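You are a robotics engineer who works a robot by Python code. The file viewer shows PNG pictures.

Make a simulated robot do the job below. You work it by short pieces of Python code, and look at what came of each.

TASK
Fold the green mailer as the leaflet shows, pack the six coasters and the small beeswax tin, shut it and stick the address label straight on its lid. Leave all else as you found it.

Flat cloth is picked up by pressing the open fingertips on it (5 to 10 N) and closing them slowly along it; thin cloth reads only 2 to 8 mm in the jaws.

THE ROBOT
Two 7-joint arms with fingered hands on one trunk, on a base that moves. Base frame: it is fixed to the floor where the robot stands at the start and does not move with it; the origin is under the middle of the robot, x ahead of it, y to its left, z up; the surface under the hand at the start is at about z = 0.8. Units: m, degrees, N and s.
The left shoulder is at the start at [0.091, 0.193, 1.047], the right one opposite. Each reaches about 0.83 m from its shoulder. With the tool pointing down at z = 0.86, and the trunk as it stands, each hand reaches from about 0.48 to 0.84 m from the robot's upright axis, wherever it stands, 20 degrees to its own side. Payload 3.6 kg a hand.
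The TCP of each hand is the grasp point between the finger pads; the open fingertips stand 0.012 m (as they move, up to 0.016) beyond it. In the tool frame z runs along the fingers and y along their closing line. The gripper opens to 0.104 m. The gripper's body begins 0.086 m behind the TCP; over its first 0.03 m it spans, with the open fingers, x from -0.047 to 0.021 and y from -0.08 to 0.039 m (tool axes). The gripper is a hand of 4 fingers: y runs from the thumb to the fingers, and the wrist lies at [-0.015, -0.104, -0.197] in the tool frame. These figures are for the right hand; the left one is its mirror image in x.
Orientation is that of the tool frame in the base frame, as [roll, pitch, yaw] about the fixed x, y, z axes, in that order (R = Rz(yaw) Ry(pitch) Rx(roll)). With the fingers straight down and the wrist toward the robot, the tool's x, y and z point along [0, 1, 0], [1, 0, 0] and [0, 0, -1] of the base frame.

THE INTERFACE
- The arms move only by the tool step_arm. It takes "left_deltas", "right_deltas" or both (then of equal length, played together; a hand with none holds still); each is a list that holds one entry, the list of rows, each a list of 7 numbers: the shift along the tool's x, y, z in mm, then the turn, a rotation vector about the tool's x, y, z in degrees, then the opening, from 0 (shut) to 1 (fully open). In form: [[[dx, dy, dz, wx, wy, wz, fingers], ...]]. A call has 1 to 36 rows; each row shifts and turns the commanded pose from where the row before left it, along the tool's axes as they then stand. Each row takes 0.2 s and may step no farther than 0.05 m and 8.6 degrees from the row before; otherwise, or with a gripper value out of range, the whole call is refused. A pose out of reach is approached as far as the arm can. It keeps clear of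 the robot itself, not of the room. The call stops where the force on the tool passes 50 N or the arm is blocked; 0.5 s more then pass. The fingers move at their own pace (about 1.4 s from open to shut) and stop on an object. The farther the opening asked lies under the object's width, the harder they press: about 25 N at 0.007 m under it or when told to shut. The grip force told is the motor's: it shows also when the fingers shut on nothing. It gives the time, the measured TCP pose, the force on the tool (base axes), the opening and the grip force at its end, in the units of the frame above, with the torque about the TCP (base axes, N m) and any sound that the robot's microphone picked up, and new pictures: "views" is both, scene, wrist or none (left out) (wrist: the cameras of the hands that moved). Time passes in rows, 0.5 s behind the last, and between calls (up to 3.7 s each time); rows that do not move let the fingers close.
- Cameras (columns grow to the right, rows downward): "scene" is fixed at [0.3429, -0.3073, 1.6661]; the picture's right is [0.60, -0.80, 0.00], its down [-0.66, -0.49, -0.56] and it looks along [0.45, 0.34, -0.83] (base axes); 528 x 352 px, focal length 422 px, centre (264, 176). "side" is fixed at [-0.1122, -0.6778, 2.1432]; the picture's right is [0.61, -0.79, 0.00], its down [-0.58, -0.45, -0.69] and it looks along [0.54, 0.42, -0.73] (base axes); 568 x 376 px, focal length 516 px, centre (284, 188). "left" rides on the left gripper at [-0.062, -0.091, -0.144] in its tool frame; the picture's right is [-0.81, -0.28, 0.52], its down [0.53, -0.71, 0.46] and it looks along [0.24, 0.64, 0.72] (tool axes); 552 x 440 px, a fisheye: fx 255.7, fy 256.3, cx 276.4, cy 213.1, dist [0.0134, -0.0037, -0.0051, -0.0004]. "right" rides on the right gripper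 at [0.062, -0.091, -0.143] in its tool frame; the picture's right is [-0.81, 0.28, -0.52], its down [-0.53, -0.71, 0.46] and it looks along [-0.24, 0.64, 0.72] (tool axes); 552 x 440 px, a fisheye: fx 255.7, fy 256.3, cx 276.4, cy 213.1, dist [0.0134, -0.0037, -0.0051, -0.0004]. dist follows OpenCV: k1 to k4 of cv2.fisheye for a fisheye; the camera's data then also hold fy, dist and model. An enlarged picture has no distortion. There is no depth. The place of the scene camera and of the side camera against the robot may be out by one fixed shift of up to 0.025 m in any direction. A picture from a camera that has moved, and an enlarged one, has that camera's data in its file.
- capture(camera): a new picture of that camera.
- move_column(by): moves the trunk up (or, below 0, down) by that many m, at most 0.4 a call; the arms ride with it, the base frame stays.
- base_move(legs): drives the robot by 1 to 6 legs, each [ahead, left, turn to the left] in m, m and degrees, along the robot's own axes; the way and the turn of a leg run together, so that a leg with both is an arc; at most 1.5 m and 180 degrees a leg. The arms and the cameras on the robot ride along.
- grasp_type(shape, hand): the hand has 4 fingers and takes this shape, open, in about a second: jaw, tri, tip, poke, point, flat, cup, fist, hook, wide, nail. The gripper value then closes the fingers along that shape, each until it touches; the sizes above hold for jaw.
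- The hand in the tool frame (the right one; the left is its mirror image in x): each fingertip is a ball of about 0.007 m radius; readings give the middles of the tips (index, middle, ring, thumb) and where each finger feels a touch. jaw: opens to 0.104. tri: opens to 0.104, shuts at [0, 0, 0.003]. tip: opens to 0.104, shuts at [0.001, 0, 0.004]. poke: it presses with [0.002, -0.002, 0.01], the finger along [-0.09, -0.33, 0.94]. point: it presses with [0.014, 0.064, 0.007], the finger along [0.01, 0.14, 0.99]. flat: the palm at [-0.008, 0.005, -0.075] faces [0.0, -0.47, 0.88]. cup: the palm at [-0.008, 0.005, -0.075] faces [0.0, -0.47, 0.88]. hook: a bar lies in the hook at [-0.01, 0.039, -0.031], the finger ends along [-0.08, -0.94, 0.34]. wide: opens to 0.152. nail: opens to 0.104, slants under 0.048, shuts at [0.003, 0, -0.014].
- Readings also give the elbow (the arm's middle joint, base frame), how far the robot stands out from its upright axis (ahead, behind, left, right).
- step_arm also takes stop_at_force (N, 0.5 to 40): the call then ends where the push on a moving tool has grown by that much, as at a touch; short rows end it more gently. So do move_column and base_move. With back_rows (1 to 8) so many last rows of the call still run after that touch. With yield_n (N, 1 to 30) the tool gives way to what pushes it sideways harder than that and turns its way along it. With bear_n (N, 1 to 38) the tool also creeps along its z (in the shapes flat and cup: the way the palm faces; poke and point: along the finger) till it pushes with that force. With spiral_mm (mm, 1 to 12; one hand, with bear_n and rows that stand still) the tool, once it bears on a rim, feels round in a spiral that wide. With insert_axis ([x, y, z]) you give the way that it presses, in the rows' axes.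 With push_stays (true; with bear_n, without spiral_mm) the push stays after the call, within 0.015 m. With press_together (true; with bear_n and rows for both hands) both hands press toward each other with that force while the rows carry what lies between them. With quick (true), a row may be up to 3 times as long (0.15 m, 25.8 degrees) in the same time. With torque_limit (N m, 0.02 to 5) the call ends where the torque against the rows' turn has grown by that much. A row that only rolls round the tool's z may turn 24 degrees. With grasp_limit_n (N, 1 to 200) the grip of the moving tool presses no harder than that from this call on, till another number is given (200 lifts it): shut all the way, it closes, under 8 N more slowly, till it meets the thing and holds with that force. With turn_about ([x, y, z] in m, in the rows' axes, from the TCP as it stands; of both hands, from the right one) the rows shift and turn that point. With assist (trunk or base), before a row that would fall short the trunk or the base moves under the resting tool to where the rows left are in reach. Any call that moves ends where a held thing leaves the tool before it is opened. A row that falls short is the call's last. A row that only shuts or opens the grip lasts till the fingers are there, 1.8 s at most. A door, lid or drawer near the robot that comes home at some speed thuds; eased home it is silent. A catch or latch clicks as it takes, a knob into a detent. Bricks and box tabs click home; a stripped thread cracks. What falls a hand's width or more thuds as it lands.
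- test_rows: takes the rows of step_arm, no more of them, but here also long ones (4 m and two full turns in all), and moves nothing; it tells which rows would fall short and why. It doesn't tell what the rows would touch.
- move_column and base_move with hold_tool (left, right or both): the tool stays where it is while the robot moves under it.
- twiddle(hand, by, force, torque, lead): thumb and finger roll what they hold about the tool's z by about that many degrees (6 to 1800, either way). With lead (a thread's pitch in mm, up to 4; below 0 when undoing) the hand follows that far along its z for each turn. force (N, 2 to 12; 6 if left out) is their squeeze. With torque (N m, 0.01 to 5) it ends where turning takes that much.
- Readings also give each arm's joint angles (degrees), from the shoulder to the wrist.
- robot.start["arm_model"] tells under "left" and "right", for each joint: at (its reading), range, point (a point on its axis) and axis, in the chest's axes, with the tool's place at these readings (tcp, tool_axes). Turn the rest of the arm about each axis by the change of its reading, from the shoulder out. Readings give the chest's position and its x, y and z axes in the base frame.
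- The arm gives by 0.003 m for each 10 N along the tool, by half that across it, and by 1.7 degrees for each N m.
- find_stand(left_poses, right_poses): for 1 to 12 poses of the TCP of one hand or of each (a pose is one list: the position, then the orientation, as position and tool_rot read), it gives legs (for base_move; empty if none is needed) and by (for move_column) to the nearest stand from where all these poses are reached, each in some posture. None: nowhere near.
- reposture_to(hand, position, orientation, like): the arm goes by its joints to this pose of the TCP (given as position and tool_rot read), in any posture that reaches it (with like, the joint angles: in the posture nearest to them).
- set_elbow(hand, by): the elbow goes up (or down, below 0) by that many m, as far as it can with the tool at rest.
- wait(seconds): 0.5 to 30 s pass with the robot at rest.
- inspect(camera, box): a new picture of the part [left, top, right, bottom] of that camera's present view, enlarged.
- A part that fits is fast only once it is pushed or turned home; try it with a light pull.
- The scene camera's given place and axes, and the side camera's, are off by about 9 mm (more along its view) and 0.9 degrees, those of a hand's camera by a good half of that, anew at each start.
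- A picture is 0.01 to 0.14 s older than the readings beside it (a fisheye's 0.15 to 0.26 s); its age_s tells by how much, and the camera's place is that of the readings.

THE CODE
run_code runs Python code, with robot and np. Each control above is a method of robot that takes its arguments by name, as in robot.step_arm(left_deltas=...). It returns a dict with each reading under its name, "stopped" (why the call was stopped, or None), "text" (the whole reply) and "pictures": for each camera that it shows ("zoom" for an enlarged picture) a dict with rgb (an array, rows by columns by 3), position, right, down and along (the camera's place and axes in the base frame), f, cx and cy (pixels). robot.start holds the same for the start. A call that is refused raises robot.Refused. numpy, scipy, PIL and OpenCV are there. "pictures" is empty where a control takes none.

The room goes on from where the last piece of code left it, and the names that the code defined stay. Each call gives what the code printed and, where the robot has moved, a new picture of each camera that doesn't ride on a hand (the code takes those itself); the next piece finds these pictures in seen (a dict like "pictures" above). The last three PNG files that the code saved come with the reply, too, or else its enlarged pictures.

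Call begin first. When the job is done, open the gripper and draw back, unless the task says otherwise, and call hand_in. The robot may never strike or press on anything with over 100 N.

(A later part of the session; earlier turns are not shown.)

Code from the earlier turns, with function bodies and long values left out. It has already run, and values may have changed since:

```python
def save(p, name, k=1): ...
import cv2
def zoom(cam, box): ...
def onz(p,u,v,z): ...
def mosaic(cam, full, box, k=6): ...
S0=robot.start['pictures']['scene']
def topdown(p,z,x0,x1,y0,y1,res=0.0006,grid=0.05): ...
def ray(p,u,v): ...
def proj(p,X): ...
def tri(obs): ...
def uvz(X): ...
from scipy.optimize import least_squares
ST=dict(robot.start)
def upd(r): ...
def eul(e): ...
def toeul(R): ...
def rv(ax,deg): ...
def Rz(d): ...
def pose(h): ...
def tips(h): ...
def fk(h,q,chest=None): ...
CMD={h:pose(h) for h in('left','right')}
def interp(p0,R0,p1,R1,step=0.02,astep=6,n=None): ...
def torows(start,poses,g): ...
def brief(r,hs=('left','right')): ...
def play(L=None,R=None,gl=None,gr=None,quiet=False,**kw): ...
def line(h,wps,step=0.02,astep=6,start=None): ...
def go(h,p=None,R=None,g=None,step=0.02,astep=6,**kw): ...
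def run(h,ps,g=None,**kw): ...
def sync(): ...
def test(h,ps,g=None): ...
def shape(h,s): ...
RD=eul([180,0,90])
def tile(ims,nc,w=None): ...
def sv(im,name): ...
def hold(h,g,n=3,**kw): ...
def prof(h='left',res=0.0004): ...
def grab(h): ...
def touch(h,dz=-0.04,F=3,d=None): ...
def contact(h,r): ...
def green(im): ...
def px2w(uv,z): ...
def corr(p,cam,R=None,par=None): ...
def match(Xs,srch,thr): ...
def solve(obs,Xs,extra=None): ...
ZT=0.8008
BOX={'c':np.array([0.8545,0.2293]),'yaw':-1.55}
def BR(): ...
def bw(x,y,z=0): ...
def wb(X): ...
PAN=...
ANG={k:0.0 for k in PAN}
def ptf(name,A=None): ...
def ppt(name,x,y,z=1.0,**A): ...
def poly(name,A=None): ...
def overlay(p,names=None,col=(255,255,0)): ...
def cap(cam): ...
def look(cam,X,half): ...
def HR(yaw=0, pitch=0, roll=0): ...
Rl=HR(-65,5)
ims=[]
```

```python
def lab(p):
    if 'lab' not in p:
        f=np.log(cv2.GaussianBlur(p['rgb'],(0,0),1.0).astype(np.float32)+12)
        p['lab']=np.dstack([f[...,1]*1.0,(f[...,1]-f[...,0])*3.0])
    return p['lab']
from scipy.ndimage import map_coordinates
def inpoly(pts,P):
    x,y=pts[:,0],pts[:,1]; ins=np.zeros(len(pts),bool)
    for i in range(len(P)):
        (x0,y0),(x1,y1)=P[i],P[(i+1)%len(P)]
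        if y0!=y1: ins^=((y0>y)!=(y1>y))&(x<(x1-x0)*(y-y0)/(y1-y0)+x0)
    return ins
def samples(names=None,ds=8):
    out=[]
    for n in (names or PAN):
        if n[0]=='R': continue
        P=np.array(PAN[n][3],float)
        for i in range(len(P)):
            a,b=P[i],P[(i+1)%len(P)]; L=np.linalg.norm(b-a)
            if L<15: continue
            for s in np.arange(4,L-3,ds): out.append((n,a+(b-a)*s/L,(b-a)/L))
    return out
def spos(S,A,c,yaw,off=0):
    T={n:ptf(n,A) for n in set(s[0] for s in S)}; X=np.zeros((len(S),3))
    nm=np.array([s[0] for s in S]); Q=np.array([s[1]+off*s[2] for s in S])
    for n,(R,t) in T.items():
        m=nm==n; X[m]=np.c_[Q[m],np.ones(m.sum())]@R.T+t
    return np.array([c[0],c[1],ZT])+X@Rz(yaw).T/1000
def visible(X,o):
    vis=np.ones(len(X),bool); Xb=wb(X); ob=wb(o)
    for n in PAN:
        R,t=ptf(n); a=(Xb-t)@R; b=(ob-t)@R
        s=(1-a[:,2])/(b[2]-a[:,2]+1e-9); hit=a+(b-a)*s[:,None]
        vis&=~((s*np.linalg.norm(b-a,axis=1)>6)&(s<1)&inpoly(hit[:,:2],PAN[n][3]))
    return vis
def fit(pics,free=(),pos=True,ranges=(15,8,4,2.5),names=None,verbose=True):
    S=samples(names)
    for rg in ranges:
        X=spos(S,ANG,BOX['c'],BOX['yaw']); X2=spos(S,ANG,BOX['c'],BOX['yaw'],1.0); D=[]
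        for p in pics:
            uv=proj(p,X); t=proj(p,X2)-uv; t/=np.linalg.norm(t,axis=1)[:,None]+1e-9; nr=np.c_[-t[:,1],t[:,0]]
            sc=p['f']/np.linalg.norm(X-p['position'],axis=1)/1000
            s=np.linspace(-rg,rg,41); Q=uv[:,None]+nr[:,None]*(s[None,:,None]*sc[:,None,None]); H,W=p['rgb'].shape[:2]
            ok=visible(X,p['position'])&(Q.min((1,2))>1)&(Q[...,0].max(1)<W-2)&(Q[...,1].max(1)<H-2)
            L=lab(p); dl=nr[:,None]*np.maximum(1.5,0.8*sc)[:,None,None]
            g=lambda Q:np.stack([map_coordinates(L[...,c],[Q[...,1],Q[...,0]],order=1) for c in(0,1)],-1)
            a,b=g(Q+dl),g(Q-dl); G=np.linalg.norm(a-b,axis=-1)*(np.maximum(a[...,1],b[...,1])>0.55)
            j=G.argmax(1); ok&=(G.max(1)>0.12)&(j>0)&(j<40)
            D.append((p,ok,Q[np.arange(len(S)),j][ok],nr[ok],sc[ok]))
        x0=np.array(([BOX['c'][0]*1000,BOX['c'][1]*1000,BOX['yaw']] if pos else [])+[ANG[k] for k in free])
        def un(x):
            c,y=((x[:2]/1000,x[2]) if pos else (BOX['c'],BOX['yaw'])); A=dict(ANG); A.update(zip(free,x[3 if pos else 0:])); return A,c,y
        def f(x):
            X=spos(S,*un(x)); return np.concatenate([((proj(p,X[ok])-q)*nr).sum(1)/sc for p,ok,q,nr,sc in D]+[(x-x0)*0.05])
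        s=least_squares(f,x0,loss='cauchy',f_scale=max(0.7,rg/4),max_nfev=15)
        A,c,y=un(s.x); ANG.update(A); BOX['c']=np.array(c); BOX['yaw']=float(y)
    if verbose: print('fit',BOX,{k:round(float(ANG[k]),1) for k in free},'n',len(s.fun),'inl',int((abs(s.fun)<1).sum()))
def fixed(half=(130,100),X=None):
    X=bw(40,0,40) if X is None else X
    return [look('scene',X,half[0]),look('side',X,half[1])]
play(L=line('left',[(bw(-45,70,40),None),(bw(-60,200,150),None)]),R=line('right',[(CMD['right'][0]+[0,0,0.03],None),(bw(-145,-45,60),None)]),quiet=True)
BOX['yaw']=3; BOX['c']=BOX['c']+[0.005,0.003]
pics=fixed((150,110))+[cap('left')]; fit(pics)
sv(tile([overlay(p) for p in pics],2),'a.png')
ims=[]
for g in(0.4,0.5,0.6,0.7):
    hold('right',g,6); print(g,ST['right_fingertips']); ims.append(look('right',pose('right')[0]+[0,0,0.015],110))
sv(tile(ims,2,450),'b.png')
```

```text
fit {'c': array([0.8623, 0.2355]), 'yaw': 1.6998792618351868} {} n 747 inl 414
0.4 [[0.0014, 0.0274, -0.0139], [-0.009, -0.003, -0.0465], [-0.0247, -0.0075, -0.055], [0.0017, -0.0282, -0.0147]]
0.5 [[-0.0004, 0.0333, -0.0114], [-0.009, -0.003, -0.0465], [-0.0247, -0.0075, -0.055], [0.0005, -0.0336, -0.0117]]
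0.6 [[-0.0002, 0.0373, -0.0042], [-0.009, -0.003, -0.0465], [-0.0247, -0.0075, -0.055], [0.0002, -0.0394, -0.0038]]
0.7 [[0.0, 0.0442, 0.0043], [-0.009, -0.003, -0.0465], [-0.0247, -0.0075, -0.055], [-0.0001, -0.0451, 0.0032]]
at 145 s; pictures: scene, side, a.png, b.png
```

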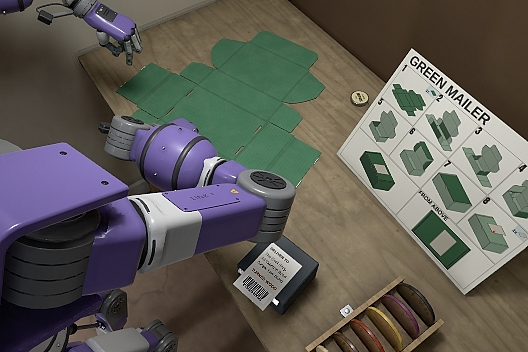

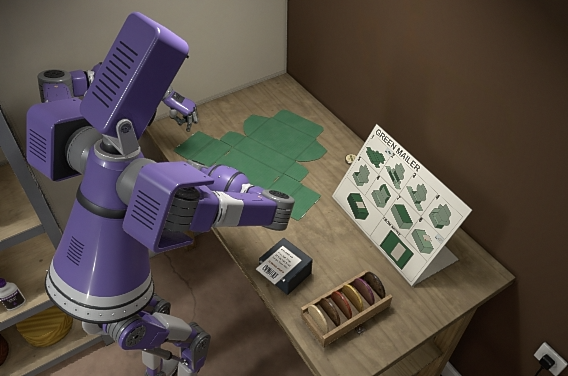

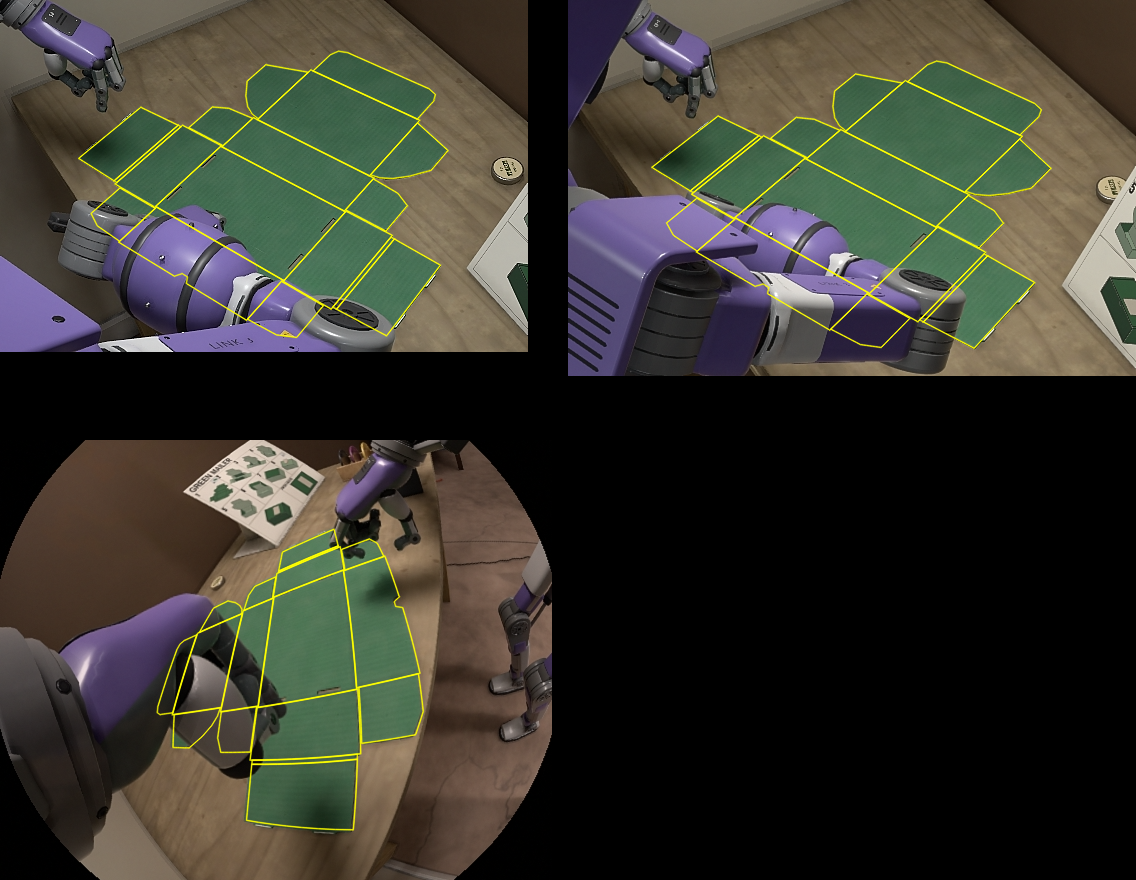

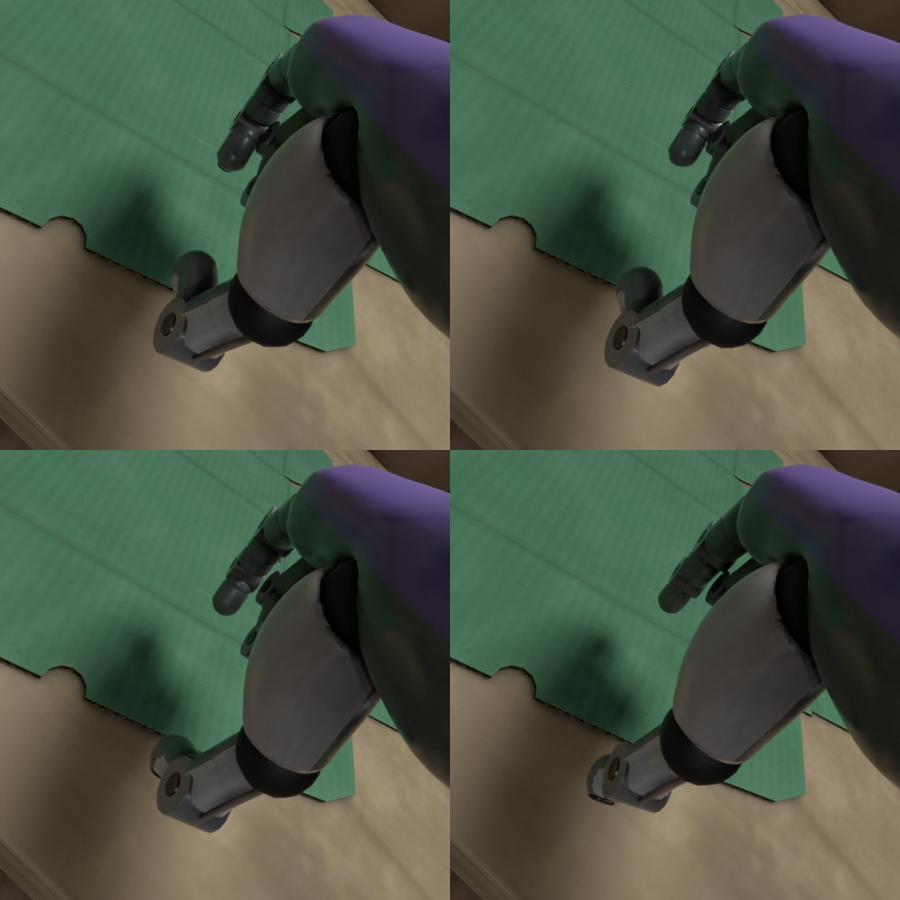

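```python
shape('left','jaw')
Rl=HR(-70,0)
r=go('left',bw(15,10,110),Rl,quiet=True); r=go('left',bw(15,10,25),quiet=True); r=touch('left')
r=run('left',[CMD['left']]*8,bear_n=16,push_stays=True); print(wb(tips('left')),ST['left_elbow'])
hold('right',0.53,6); print(ST['right_fingertips'])
r=go('right',bw(-140,-30,12),HR(0,5))
r=touch('right',-0.025,2); print(wb(tips('right')),wb(pose('right')[0]),ST['right_fingertips'][3])
ims=[look('left',tips('right')[3],35)]
for i in range(3):
    p,R=CMD['right']
    r=run('right',line('right',[(p+BR()@[0.005,0,0],R)],0.0012),bear_n=4); print(wb(tips('right')[3]),ST['right_fingertips'][3])
    ims.append(look('left',tips('right')[3],35))
sv(tile(ims,2),'a.png')
```

```text
left p [0.8769, 0.247, 0.814] e [-180.0, 0.2, 21.7] F [-0.7, 0.6, 3.0] w 0.1029 gf 0.0 q [83.2, 27.2, -88.5, 60.3, 104.3, -41.3, -51.0]
  >> ['left_touch: [-, [0.0096, 0.0622, 0.0118], -, -]', "left joints allow a turn about the tool's z of: [30.0, -10.0]", "stopped in row 6 (left hand): the force on the tool changed by as much as was asked; the commanded pose now lies on the row's line, as far along as the tool got"]
  tip [0.8918 0.1927 0.8103]
  left p [0.8788, 0.2456, 0.8125] e [178.5, -0.1, 21.7] F [-4.6, 3.3, 17.6] w 0.1024 gf 0.1 q [82.0, 27.1, -87.0, 59.6, 105.3, -40.6, -53.3]
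  >> ['left_mean force: [-2.81, 2.55, 12.88]', 'left_still pressing with: 16', 'left_touch: [-, [0.0089, 0.0607, 0.0119], -, [0.0004, -0.0604, 0.0084]]', 'right_mean force: [0.21, -0.2, 0.0]', "left joints allow a turn about the tool's z of: [30.0, -10.0]"]
[[ 30.1898 -45.2146   9.4564]
 [ 45.7451 -41.465    9.6312]
 [ 62.3941 -36.9313  12.1996]
 [ -3.4223  66.732    7.6128]] [0.6172, 0.4805, 1.1167]
[[0.0004, 0.0359, -0.009], [-0.009, -0.003, -0.0465], [-0.0253, -0.0077, -0.0565], [-0.0003, -0.0346, -0.009]]
  right p [0.7242, 0.2025, 0.812] e [174.9, 0.1, 91.4] F [-0.2, 0.2, 0.1] w 0.0552 gf 0.0 q [72.5, 19.5, -99.6, 106.8, 7.5, -85.3, 97.9]
  >> ['left_still pressing with: 16', 'left_touch: [-, [0.0085, 0.0631, 0.011], -, [-0.0025, -0.0612, 0.0072]]', "right joints allow a turn about the tool's z of: [90.0, -90.0]"]
  right p [0.7241, 0.2014, 0.8035] e [175.0, 0.0, 91.7] F [0.0, -0.6, 0.3] w 0.0551 gf 0.0 q [71.5, 19.3, -99.9, 105.3, 6.4, -83.9, 97.8]
  >> ['left_still pressing with: 16', 'left_touch: [-, [0.0087, 0.0622, 0.0111], -, [-0.0023, -0.0612, 0.0079]]', "right joints allow a turn about the tool's z of: [100.0, -90.0]", "stopped in row 7 (right hand): the force on the tool changed by as much as was asked; the commanded pose now lies on the row's line, as far along as the tool got"]
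  tip [0.7591 0.2028 0.8156]
[[-104.1317  -29.5911   14.7946]
 [-146.152   -38.9912   48.7616]
 [-151.7056  -55.2912   58.3139]
 [-175.59    -29.6913   10.0486]] [-139.1107  -29.9912    2.7   ] [0.0003, -0.0357, -0.0105]
  right p [0.7277, 0.2027, 0.802] e [175.1, 0.0, 91.7] F [-1.3, 0.7, 5.2] w 0.0551 gf 0.1 q [71.6, 19.1, -99.5, 104.3, 6.8, -83.1, 97.3]
  >> ['left_still pressing with: 16', 'left_touch: [-, [0.009, 0.0619, 0.0103], -, [-0.002, -0.0595, 0.008]]', 'right_touch: [-, -, -, [-0.0039, -0.0332, -0.0013]]', "right joints allow a turn about the tool's z of: [100.0, -90.0]"]
[-171.9401  -28.4987    8.6122] [0.0003, -0.0357, -0.0105]
  right p [0.7343, 0.2028, 0.8026] e [175.1, 0.0, 91.8] F [-1.9, 0.0, 2.7] w 0.0552 gf 0.1 q [71.8, 19.1, -99.1, 103.6, 7.1, -82.4, 96.7]
  >> ['left_still pressing with: 16', 'left_touch: [-, [0.0091, 0.0611, 0.0108], -, [-0.0023, -0.0628, 0.0082]]', 'right_touch: [-, -, -, [-0.004, -0.0323, 0.0009]]', "right joints allow a turn about the tool's z of: [100.0, -90.0]"]
[-164.0525  -27.7559    8.2188] [0.0012, -0.0345, -0.0094]
  right p [0.7376, 0.2031, 0.8018] e [175.1, 0.1, 91.9] F [-2.7, -0.1, 3.4] w 0.0552 gf 0.1 q [72.0, 18.9, -98.8, 102.8, 7.6, -81.8, 96.3]
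  >> ['left_still pressing with: 16', 'left_touch: [-, [0.0088, 0.061, 0.0112], -, [-0.0041, -0.0618, 0.0081]]', 'right_touch: [-, -, -, [-0.0012, -0.0331, -0.0007]]', "right joints allow a turn about the tool's z of: [100.0, -90.0]"]
[-162.2107  -29.11      6.9922] [-0.0003, -0.036, -0.0091]
at 164 s; pictures: scene, side, a.png
```

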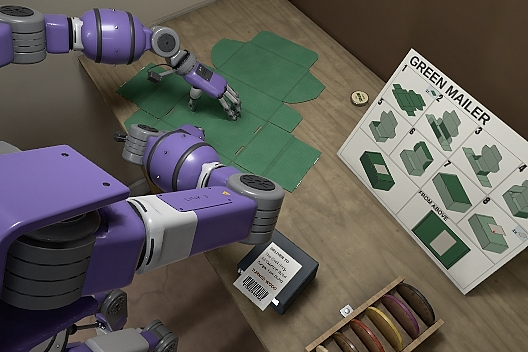

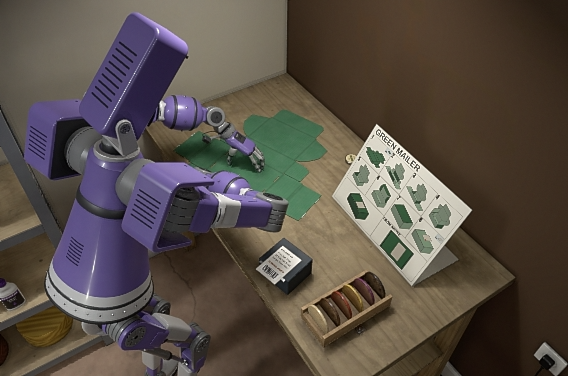

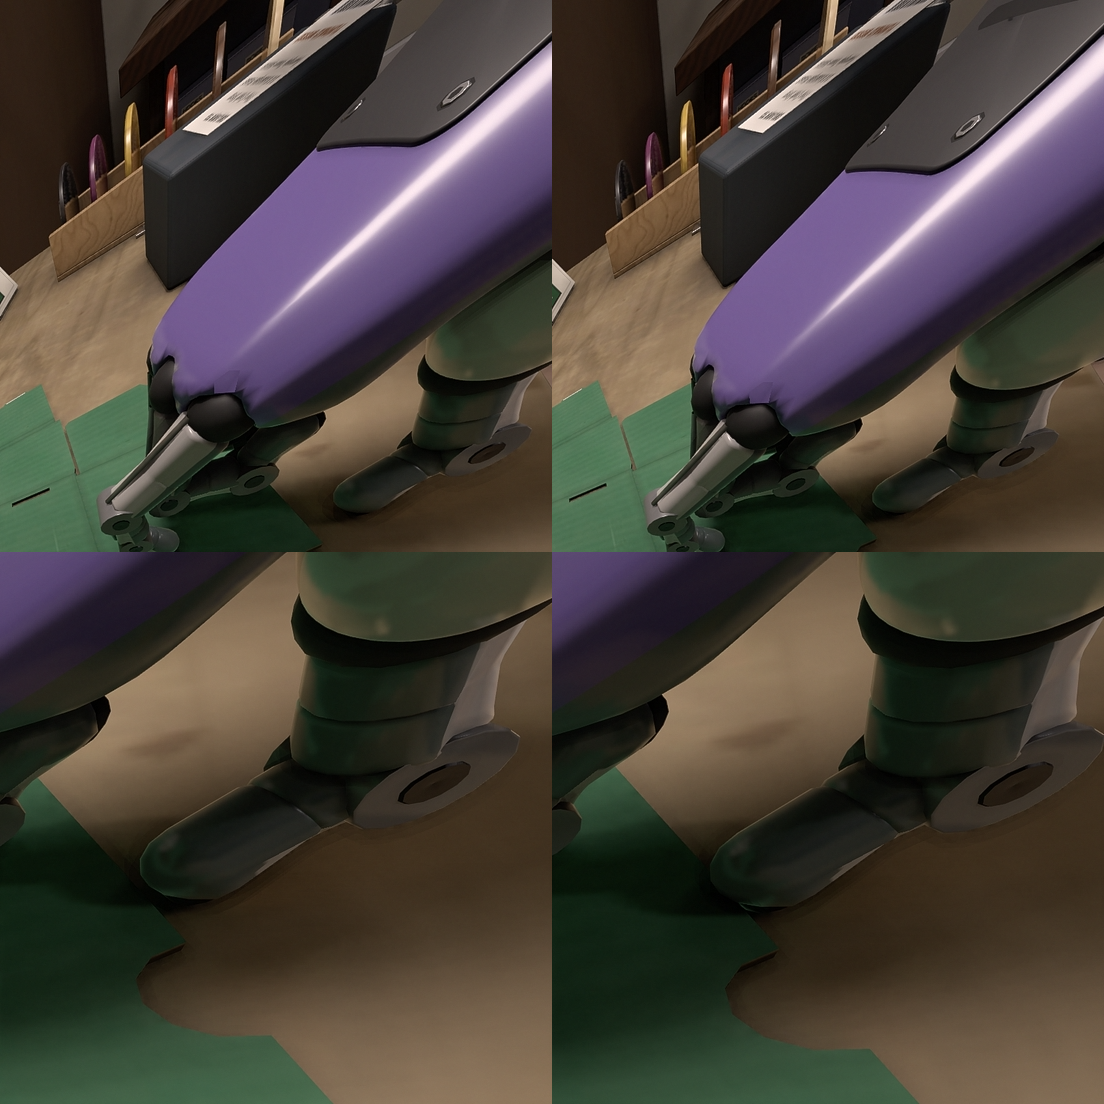

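```python
def st(h,r,i=0): print('   tcp',wb(pose(h)[0]).round(1),'tip',wb(tips(h)[i]).round(1),'F',(np.array(r[h+'_wrist_force'])@BR()).round(1),'touch',[None if c is None else wb(c).round(1) for c in contact(h,r)])
ims=[]
for i in range(2):
    p,R=CMD['right']
    r=run('right',line('right',[(p+BR()@[0.003,0,0],R)],0.001),bear_n=4,quiet=True); st('right',r,3)
    ims.append(look('left',tips('right')[3],35))
for i in range(4):
    p,R=CMD['right']
    r=run('right',line('right',[(p+BR()@[0.0008,0,0.003],R)],0.001),quiet=True); st('right',r,3)
    ims.append(look('left',tips('right')[3],35))
sv(tile(ims,3,450),'a.png')
```

```text
tcp [-123.3  -28.7    3. ] tip [-159.9  -29.1    9.1] F [-5.4 -0.4  3.7] touch [None, None, None, array([-156.3,  -30. ,    1.5])]
   tcp [-122.3  -29.1    2.7] tip [-158.6  -28.6   10. ] F [-9.4 -0.7  3. ] touch [None, None, None, array([-156.1,  -31.2,    0.7])]
   tcp [-121.9  -30.1    2.8] tip [-158.9  -30.3    8.9] F [-8.3 -0.3  1.6] touch [None, None, None, array([-156.2,  -33.9,    0.3])]
   tcp [-120.4  -29.6    6.1] tip [-155.9  -30.7   13.3] F [-8.9 -0.5  0.5] touch [None, None, None, array([-152.1,  -34.3,    5.9])]
   tcp [-118.5  -30.7   10. ] tip [-155.9  -31.2   15.8] F [-6.7 -0.8 -1. ] touch [None, None, None, array([-151.5,  -33.9,    7.4])]
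   tcp [-118.7  -28.6   11.5] tip [-155.1  -28.8   18.4] F [-8.6 -0.7 -0.9] touch [None, None, None, array([-151.9,  -31.1,    9.9])]
at 174 s; pictures: scene, side, a.png
```

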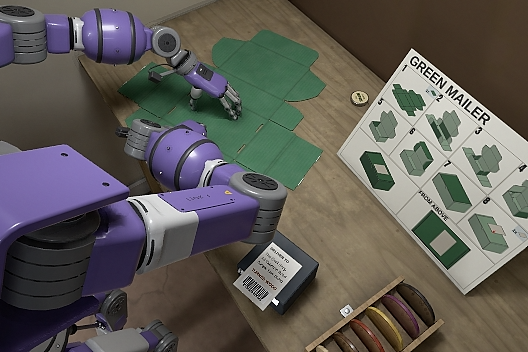

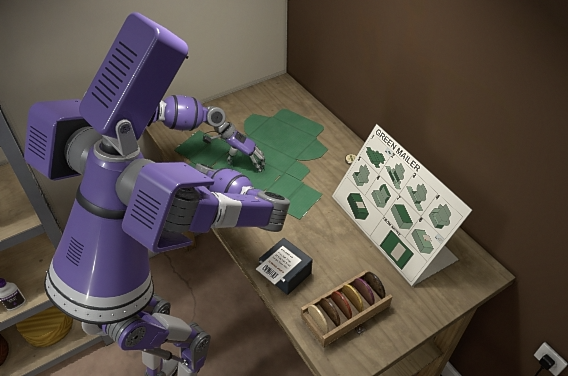

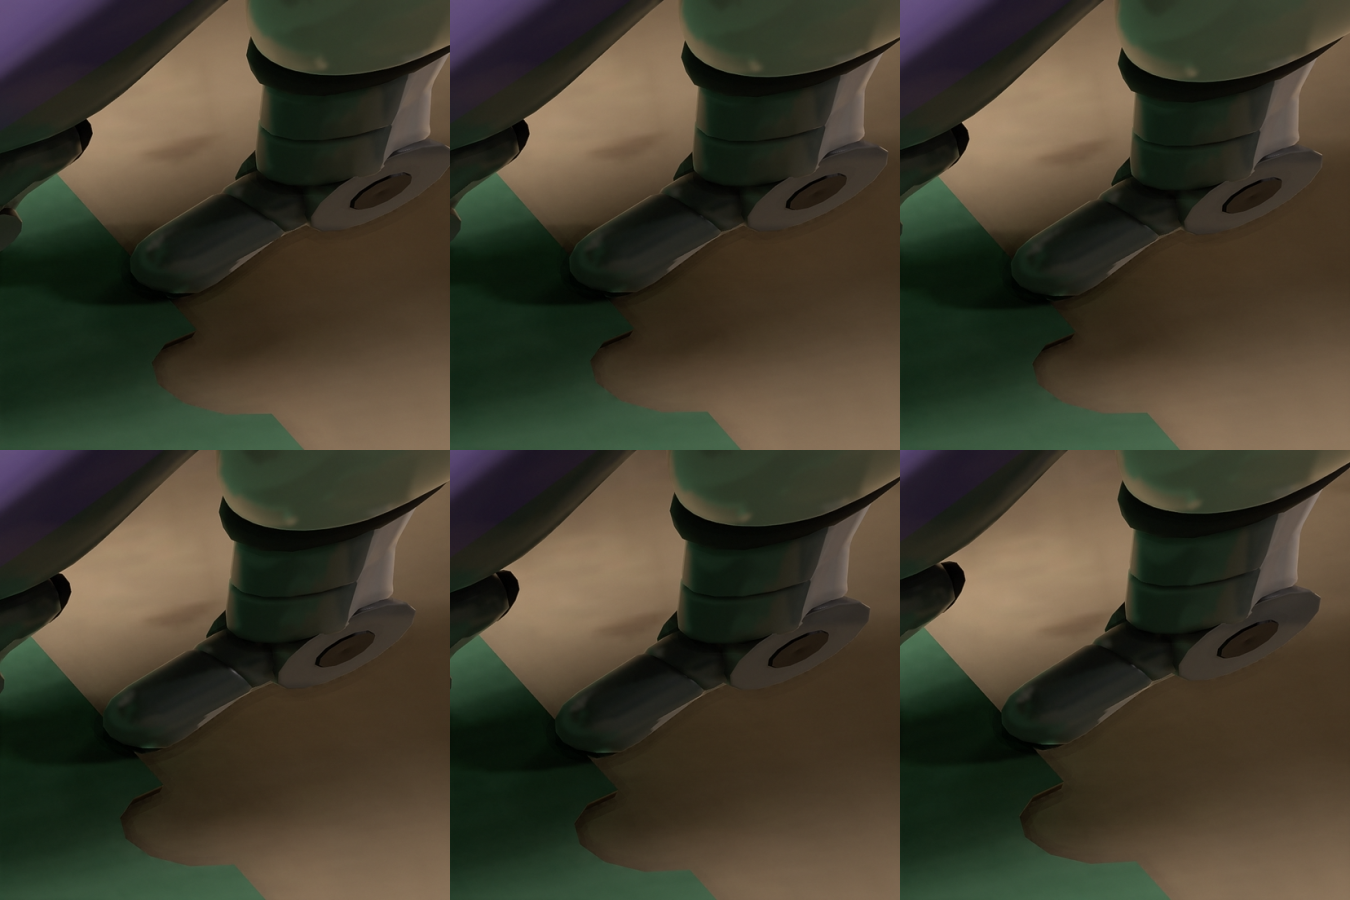

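```python
p0,R0=CMD['right']; c0=np.array([-151.9,0,9.9]); hg=np.array([-73.5,0,1.0]); rad=np.linalg.norm(c0-hg); a0=np.degrees(np.arctan2(c0[2]-1,-(c0[0]-hg[0])))
def arcF(a,rad): return hg+rad*np.array([-np.cos(np.radians(a)),0,np.sin(np.radians(a))])
ims=[]; a=a0
for a1 in(15,25,35,45):
    ps=[(p0+BR()@(arcF(x,rad+0.3)-c0)/1000,R0) for x in np.linspace(a,a1,6)[1:]]; a=a1
    r=run('right',ps,quiet=True); st('right',r,3)
    ims.append(look('left',tips('right')[3],60))
sv(tile(ims,2,450),'a.png')
```

```text
tcp [-116.4  -28.8   22.2] tip [-153.4  -27.6   28.1] F [-6.9 -0.1 -1.1] touch [None, None, None, array([-149. ,  -32.4,   20. ])]
   tcp [-107.3  -29.3   36.6] tip [-143.7  -29.6   43.1] F [ 0.1 -0.1 -0.3] touch []
   tcp [-100.6  -28.8   49.9] tip [-137.   -29.1   56.4] F [ 0.4  0.5 -0.6] touch []
   tcp [-91.2 -29.4  60.1] tip [-127.6  -29.7   66.6] F [ 0.6 -0.4 -0.8] touch []
at 182 s; pictures: scene, side, a.png
```

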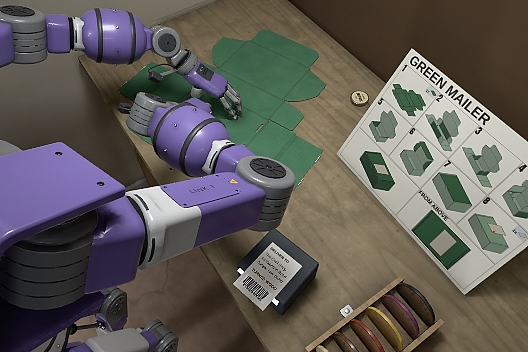

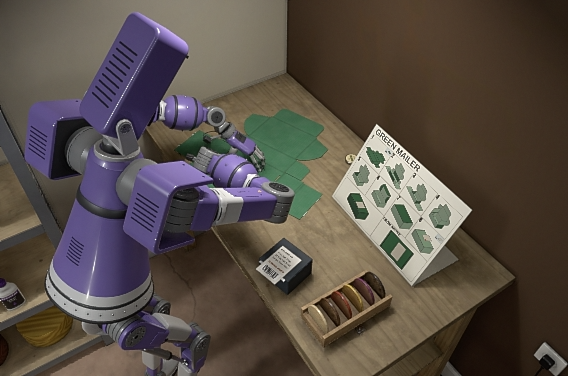

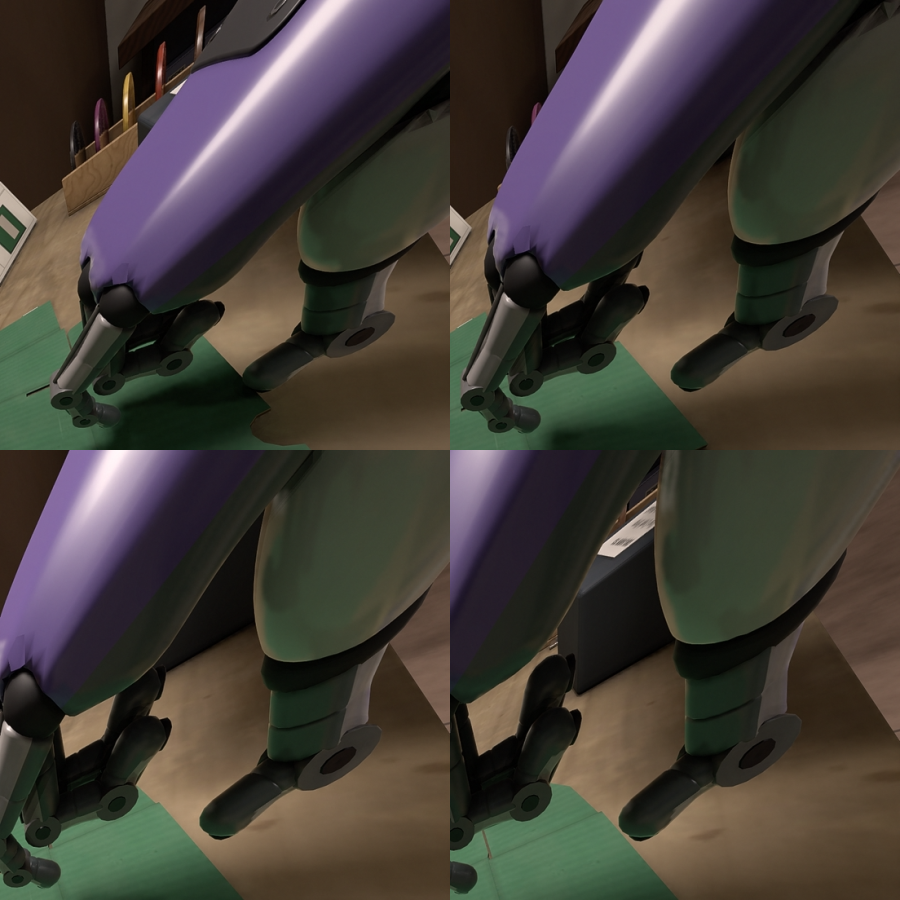

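```python
r=go('right',bw(-170,-130,130),HR(10,0),quiet=True)
pics=fixed((150,110))+[look('right',bw(-120,0,0),130)]; ANG['F']=5; fit(pics,['F'])
sv(tile([overlay(p) for p in pics]+[pics[2]],2),'a.png')
```

```text
fit {'c': array([0.8681, 0.235 ]), 'yaw': 2.0425953266370303} {'F': 1.5} n 748 inl 477
at 187 s; pictures: scene, side, a.png
```

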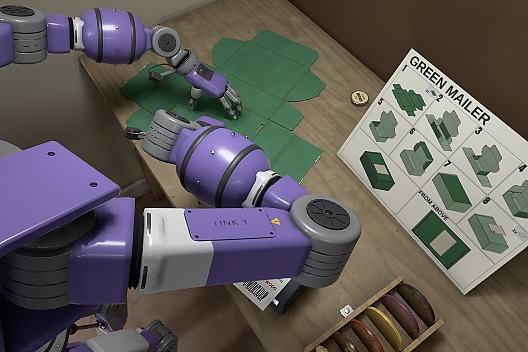

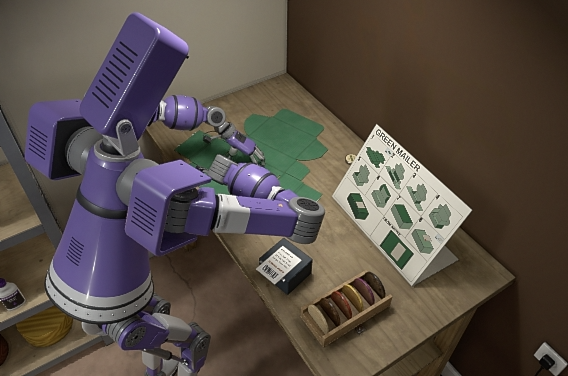

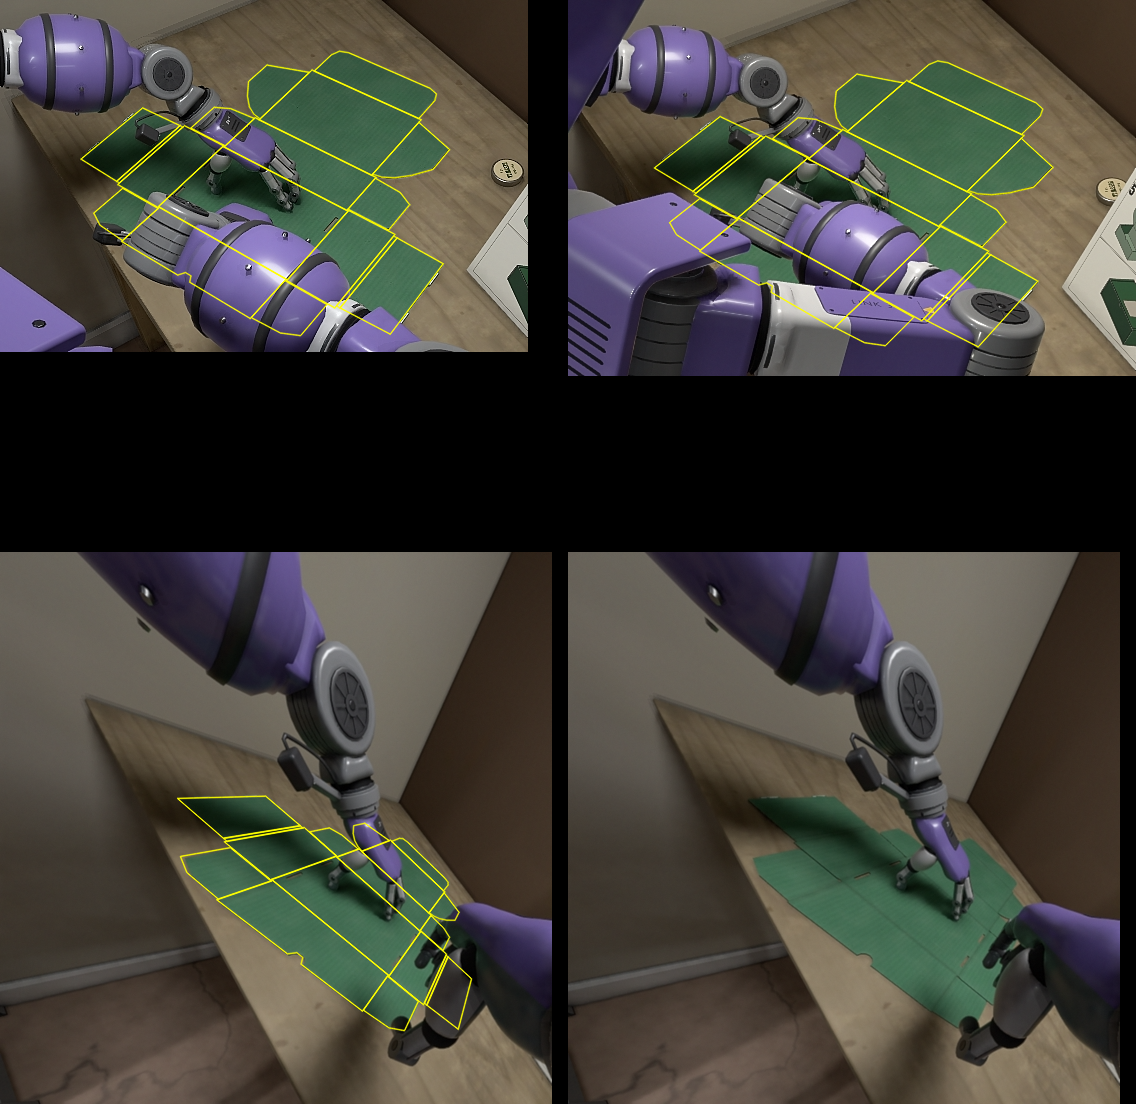

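```python
ANG['F']=0
r=run('left',[CMD['left']]*8,bear_n=28,push_stays=True)
r=go('right',bw(-136,-30,40),HR(0,5),quiet=True); r=go('right',bw(-136,-30,10),quiet=True)
r=touch('right',-0.02,2)
def mF(h,r): return np.array(r.get(h+'_mean force',r[h+'_wrist_force']))@BR()
for i in range(8):
    p,R=CMD['right']
    ps=line('right',[(p+BR()@[0.004,0,0],R)],0.001)
    r=run('right',ps+ps[-1:]*2,bear_n=3,quiet=True); F=mF('right',r); st('right',r,3); print(F)
    if F[0]<-9.5: break
```

```text
left p [0.8817, 0.2437, 0.8131] e [178.3, -0.4, 22.0] F [0.3, 1.3, 28.4] w 0.0923 gf 0.1 q [81.9, 26.4, -86.6, 58.5, 105.1, -40.5, -53.5]
  >> ['left_mean force: [0.75, 2.12, 26.64]', 'left_still pressing with: 28', 'left_touch: [-, [0.0077, 0.0601, 0.0123], -, [-0.0047, -0.0639, 0.0078]]', 'right_mean force: [0.03, 0.11, 0.22]', "left joints allow a turn about the tool's z of: [20.0, -10.0]"]
  right p [0.7398, 0.2005, 0.8025] e [174.6, 0.1, 92.0] F [-0.5, 0.6, 1.5] w 0.0547 gf 0.1 q [71.2, 19.5, -98.3, 103.1, 6.3, -81.7, 95.8]
  >> ['left_still pressing with: 28', 'left_touch: [-, [0.0085, 0.0608, 0.0113], -, [-0.0039, -0.0636, 0.0073]]', 'right_touch: [-, -, -, [-0.0036, -0.0324, -0.0011]]', "right joints allow a turn about the tool's z of: [100.0, -90.0]", "stopped in row 6 (right hand): the force on the tool changed by as much as was asked; the commanded pose now lies on the row's line, as far along as the tool got"]
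  tip [0.7747 0.2021 0.8148]
   tcp [-125.6  -29.1    1.1] tip [-162.1  -29.1    7.5] F [-2.1  1.3  1.2] touch [None, None, None, array([-156.7,  -31.4,   -1.6])]
[-0.9144 -0.3877  2.09  ]
   tcp [-123.5  -29.7    2.5] tip [-161.3  -29.9    8.3] F [-3.3 -0.7  3.8] touch [None, None, None, array([-157.8,  -29.7,    1.5])]
[-4.238   0.4113  3.61  ]
   tcp [-122.4  -29.6    3. ] tip [-160.2  -29.7    9. ] F [-11.9  -1.3   2.4] touch [None, None, None, array([-156.3,  -31.3,    0.5])]
[-10.8152  -1.3554   2.89  ]
at 201 s; pictures: scene, side
```

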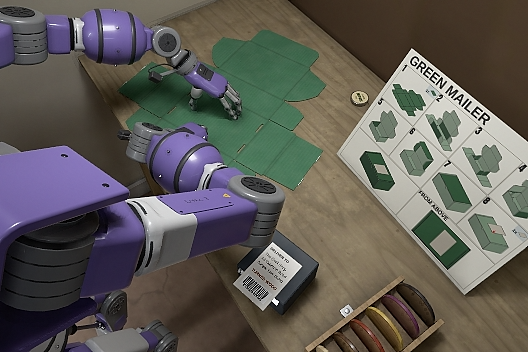

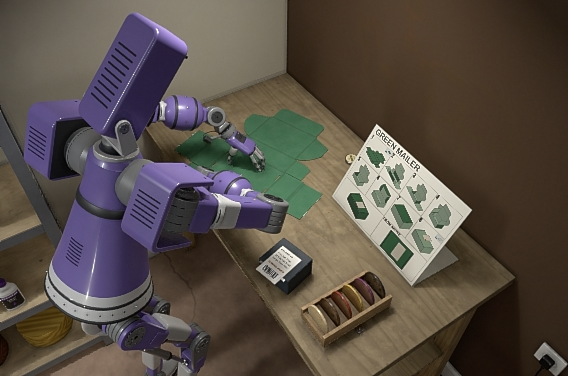

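```python
a=0; rad=80.0
def arcstep(h,u,a,da,rad,dr):
    # u: outward horizontal unit (box frame)
    f=lambda a,r: r*(np.array(u)*np.cos(np.radians(a))+np.array([0,0,1.])*np.sin(np.radians(a)))
    p,R=CMD[h]; n=3
    ps=[(p+BR()@(f(a+da*k/n,rad+dr*k/n)-f(a,rad))/1000,R) for k in range(1,n+1)]
    r=run(h,ps+ps[-1:]*3,quiet=True); F=mF(h,r); a+=da
    er=f(a,1); et=f(a+90,1)
    return r,a,F@er,F@et
dr=0
for i in range(13):
    r,a,Fr,Ft=arcstep('right',[-1,0,0],a,4,rad,dr); print(a,round(Fr,1),round(Ft,2),wb(tips('right')[3]).round(1))
    if Fr<2: break
    dr=float(np.clip((Fr-11)/3,-1.5,1.0))
sv(tile([look('left',tips('right')[3],90)]+fixed(),3,500),'a.png')
```

```text
4 9.6 -0.55 [-159.7  -29.8   13.7]
8 9.2 -2.18 [-158.8  -30.2   17.3]
12 11.8 -2.64 [-158.1  -30.1   23. ]
16 11.2 -3.53 [-155.3  -29.4   28.8]
20 9.7 -3.92 [-153.4  -30.2   36. ]
24 11.2 -4.09 [-151.5  -28.4   41.1]
28 10.4 -4.22 [-150.9  -31.    44.4]
32 12.9 -4.03 [-145.9  -30.6   51.7]
36 11.6 -3.51 [-142.9  -30.4   56.9]
40 10.4 -3.52 [-140.3  -29.9   62.6]
44 10.1 -2.7 [-135.   -30.7   67.2]
48 11.1 -3.0 [-131.1  -30.3   70.2]
52 9.5 -2.68 [-125.7  -29.2   75.8]
at 222 s; pictures: scene, side, a.png
```

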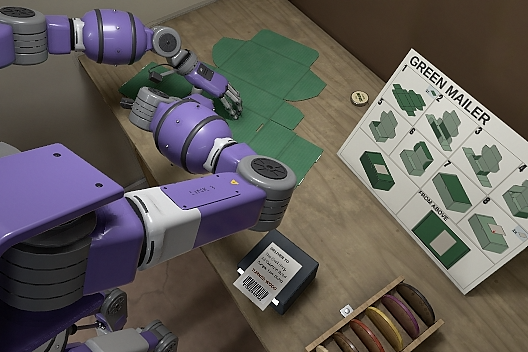

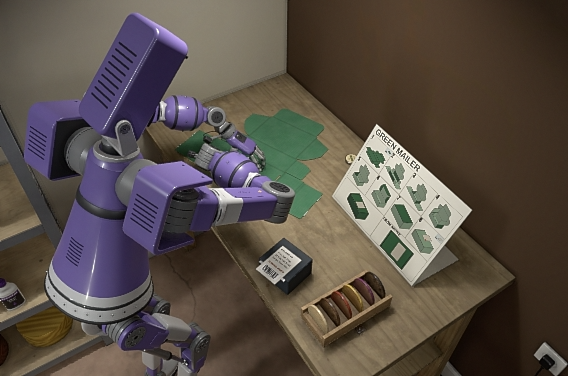

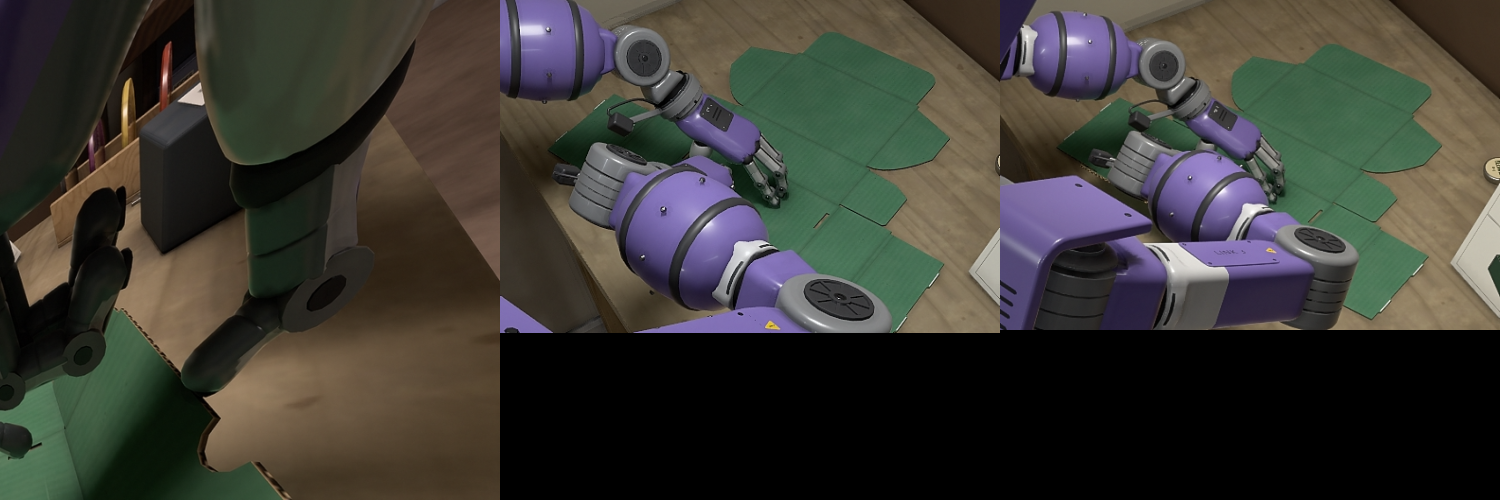

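```python
for i in range(3):
    r,a,Fr,Ft=arcstep('right',[-1,0,0],a,-6,rad,1.0); print(a,round(Fr,1),round(Ft,2),wb(tips('right')[3]).round(1))
p,R=CMD['right']; go('right',p+BR()@[-0.02,0,0.012],step=0.004,quiet=True)
r=go('right',bw(-180,-130,130),HR(10,0),quiet=True)
pics=fixed((150,110))+[look('right',bw(-120,0,0),130)]; ANG['F']=28; fit(pics,['F'])
sv(tile([overlay(pics[2]),pics[2]],2),'a.png')
upd(robot.wait(seconds=5)); fit([look('right',bw(-120,0,0),130)],['F'],pos=False)
```

```text
46 7.8 -1.33 [-132.9  -30.8   69.6]
40 7.0 -0.7 [-138.5  -29.9   64.2]
34 6.7 0.16 [-143.6  -30.6   57. ]
fit {'c': array([0.87  , 0.2349]), 'yaw': 2.1731479647782566} {'F': 34.8} n 789 inl 517
fit {'c': array([0.87  , 0.2349]), 'yaw': 2.1731479647782566} {'F': 34.8} n 236 inl 168
at 239 s; pictures: scene, side, a.png
```

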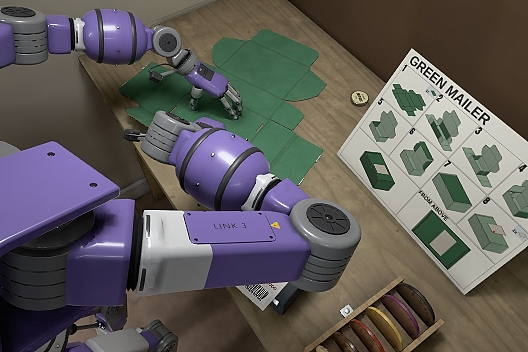

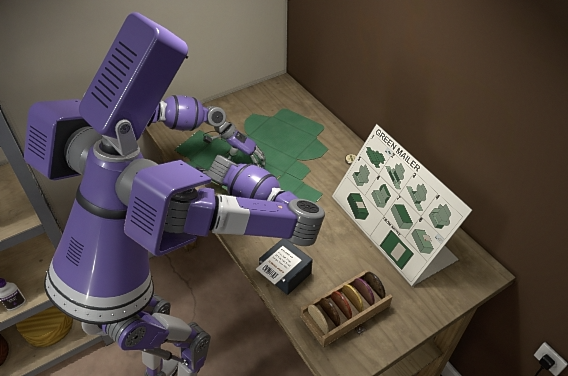

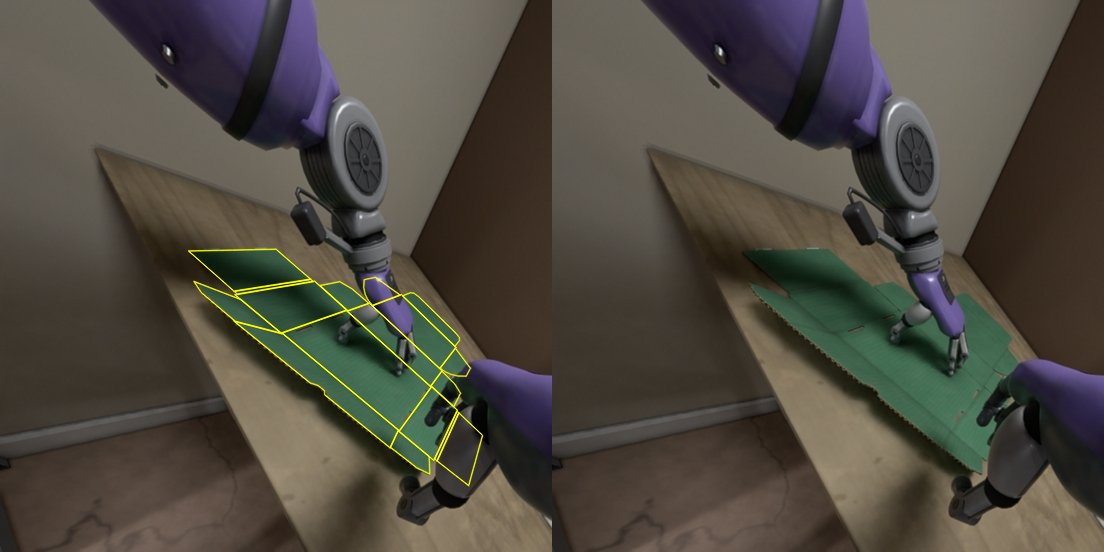

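```python
def at(h,P,R,off):
    # TCP position so that tool point off lies at world P
    return np.asarray(P)-R@np.asarray(off)
hold('right',0.4,5); TH=np.array(ST['right_fingertips'][3]); print(TH)
Rr=HR(0,5); yy=-92
def thF(a,rad=64,o=8.5): return at('right',bw(*ppt('F',-76.5-rad,yy,1-o,F=a)),Rr,TH)
pre=thF(30)+BR()@[-0.022,0,0]
r=go('right',pre+[0,0,0.07],Rr,quiet=True); r=go('right',pre,step=0.01,quiet=True); r=go('right',thF(30),step=0.005,quiet=True); st('right',r,3)
a=30
for a1 in(50,70,85,100):
    ps=[(thF(x),Rr) for x in np.arange(a+2.5,a1+0.1,2.5)]; a=a1
    r=run('right',ps+ps[-1:]*3,quiet=True); st('right',r,3); print(a,mF('right',r))
z1=look('right',bw(-76,0,40),130); ANG['F']=100; fit([z1],['F'],pos=False)
r=run('right',[(thF(x),Rr) for x in np.arange(97,69,-3)],quiet=True); upd(robot.wait(seconds=1))
z2=look('right',bw(-76,0,40),130); im1=overlay(z1); ANG['F']=83; fit([z2],['F'],pos=False)
sv(tile([im1,overlay(z2)],2),'a.png')
```

```text
[ 0.001  -0.0292 -0.0155]
   tcp [-101.7  -93.5   12.4] tip [-132.2  -92.6   25. ] F [-0.5  0.4 -0.3] touch [None, None, None, array([-143.8,  -97.1,   43.9])]
   tcp [-89.3 -94.   31.1] tip [-118.3  -92.1   43. ] F [-2.  -0.5 -3.3] touch [None, None, None, array([-114.5,  -92.1,   46.2])]
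50 [-1.5788  0.5903 -3.59  ]
   tcp [-73.7 -94.7  45.4] tip [-103.6  -89.7   57.8] F [-2.9 -1.8 -3.1] touch [None, None, None, array([-98. , -91.3,  60.6])]
70 [-3.2084 -0.6888 -2.94  ]
   tcp [-54.6 -92.4  51.3] tip [-87.2 -89.7  62.3] F [-3.7 -0.8 -1.3] touch [None, None, None, array([-80.3, -90. ,  63.1])]
85 [-3.1409 -0.4913 -1.5   ]
   tcp [-39.3 -94.1  55.4] tip [-69.1 -90.8  68. ] F [-3.2 -0.5 -0.7] touch [None, None, None, array([-62.3, -94.7,  60.6])]
100 [-4.203  -0.0006 -0.7   ]
fit {'c': array([0.87  , 0.2349]), 'yaw': 2.1731479647782566} {'F': 101.3} n 261 inl 155
fit {'c': array([0.87  , 0.2349]), 'yaw': 2.1731479647782566} {'F': 73.3} n 260 inl 146
at 261 s; pictures: scene, side, a.png
```

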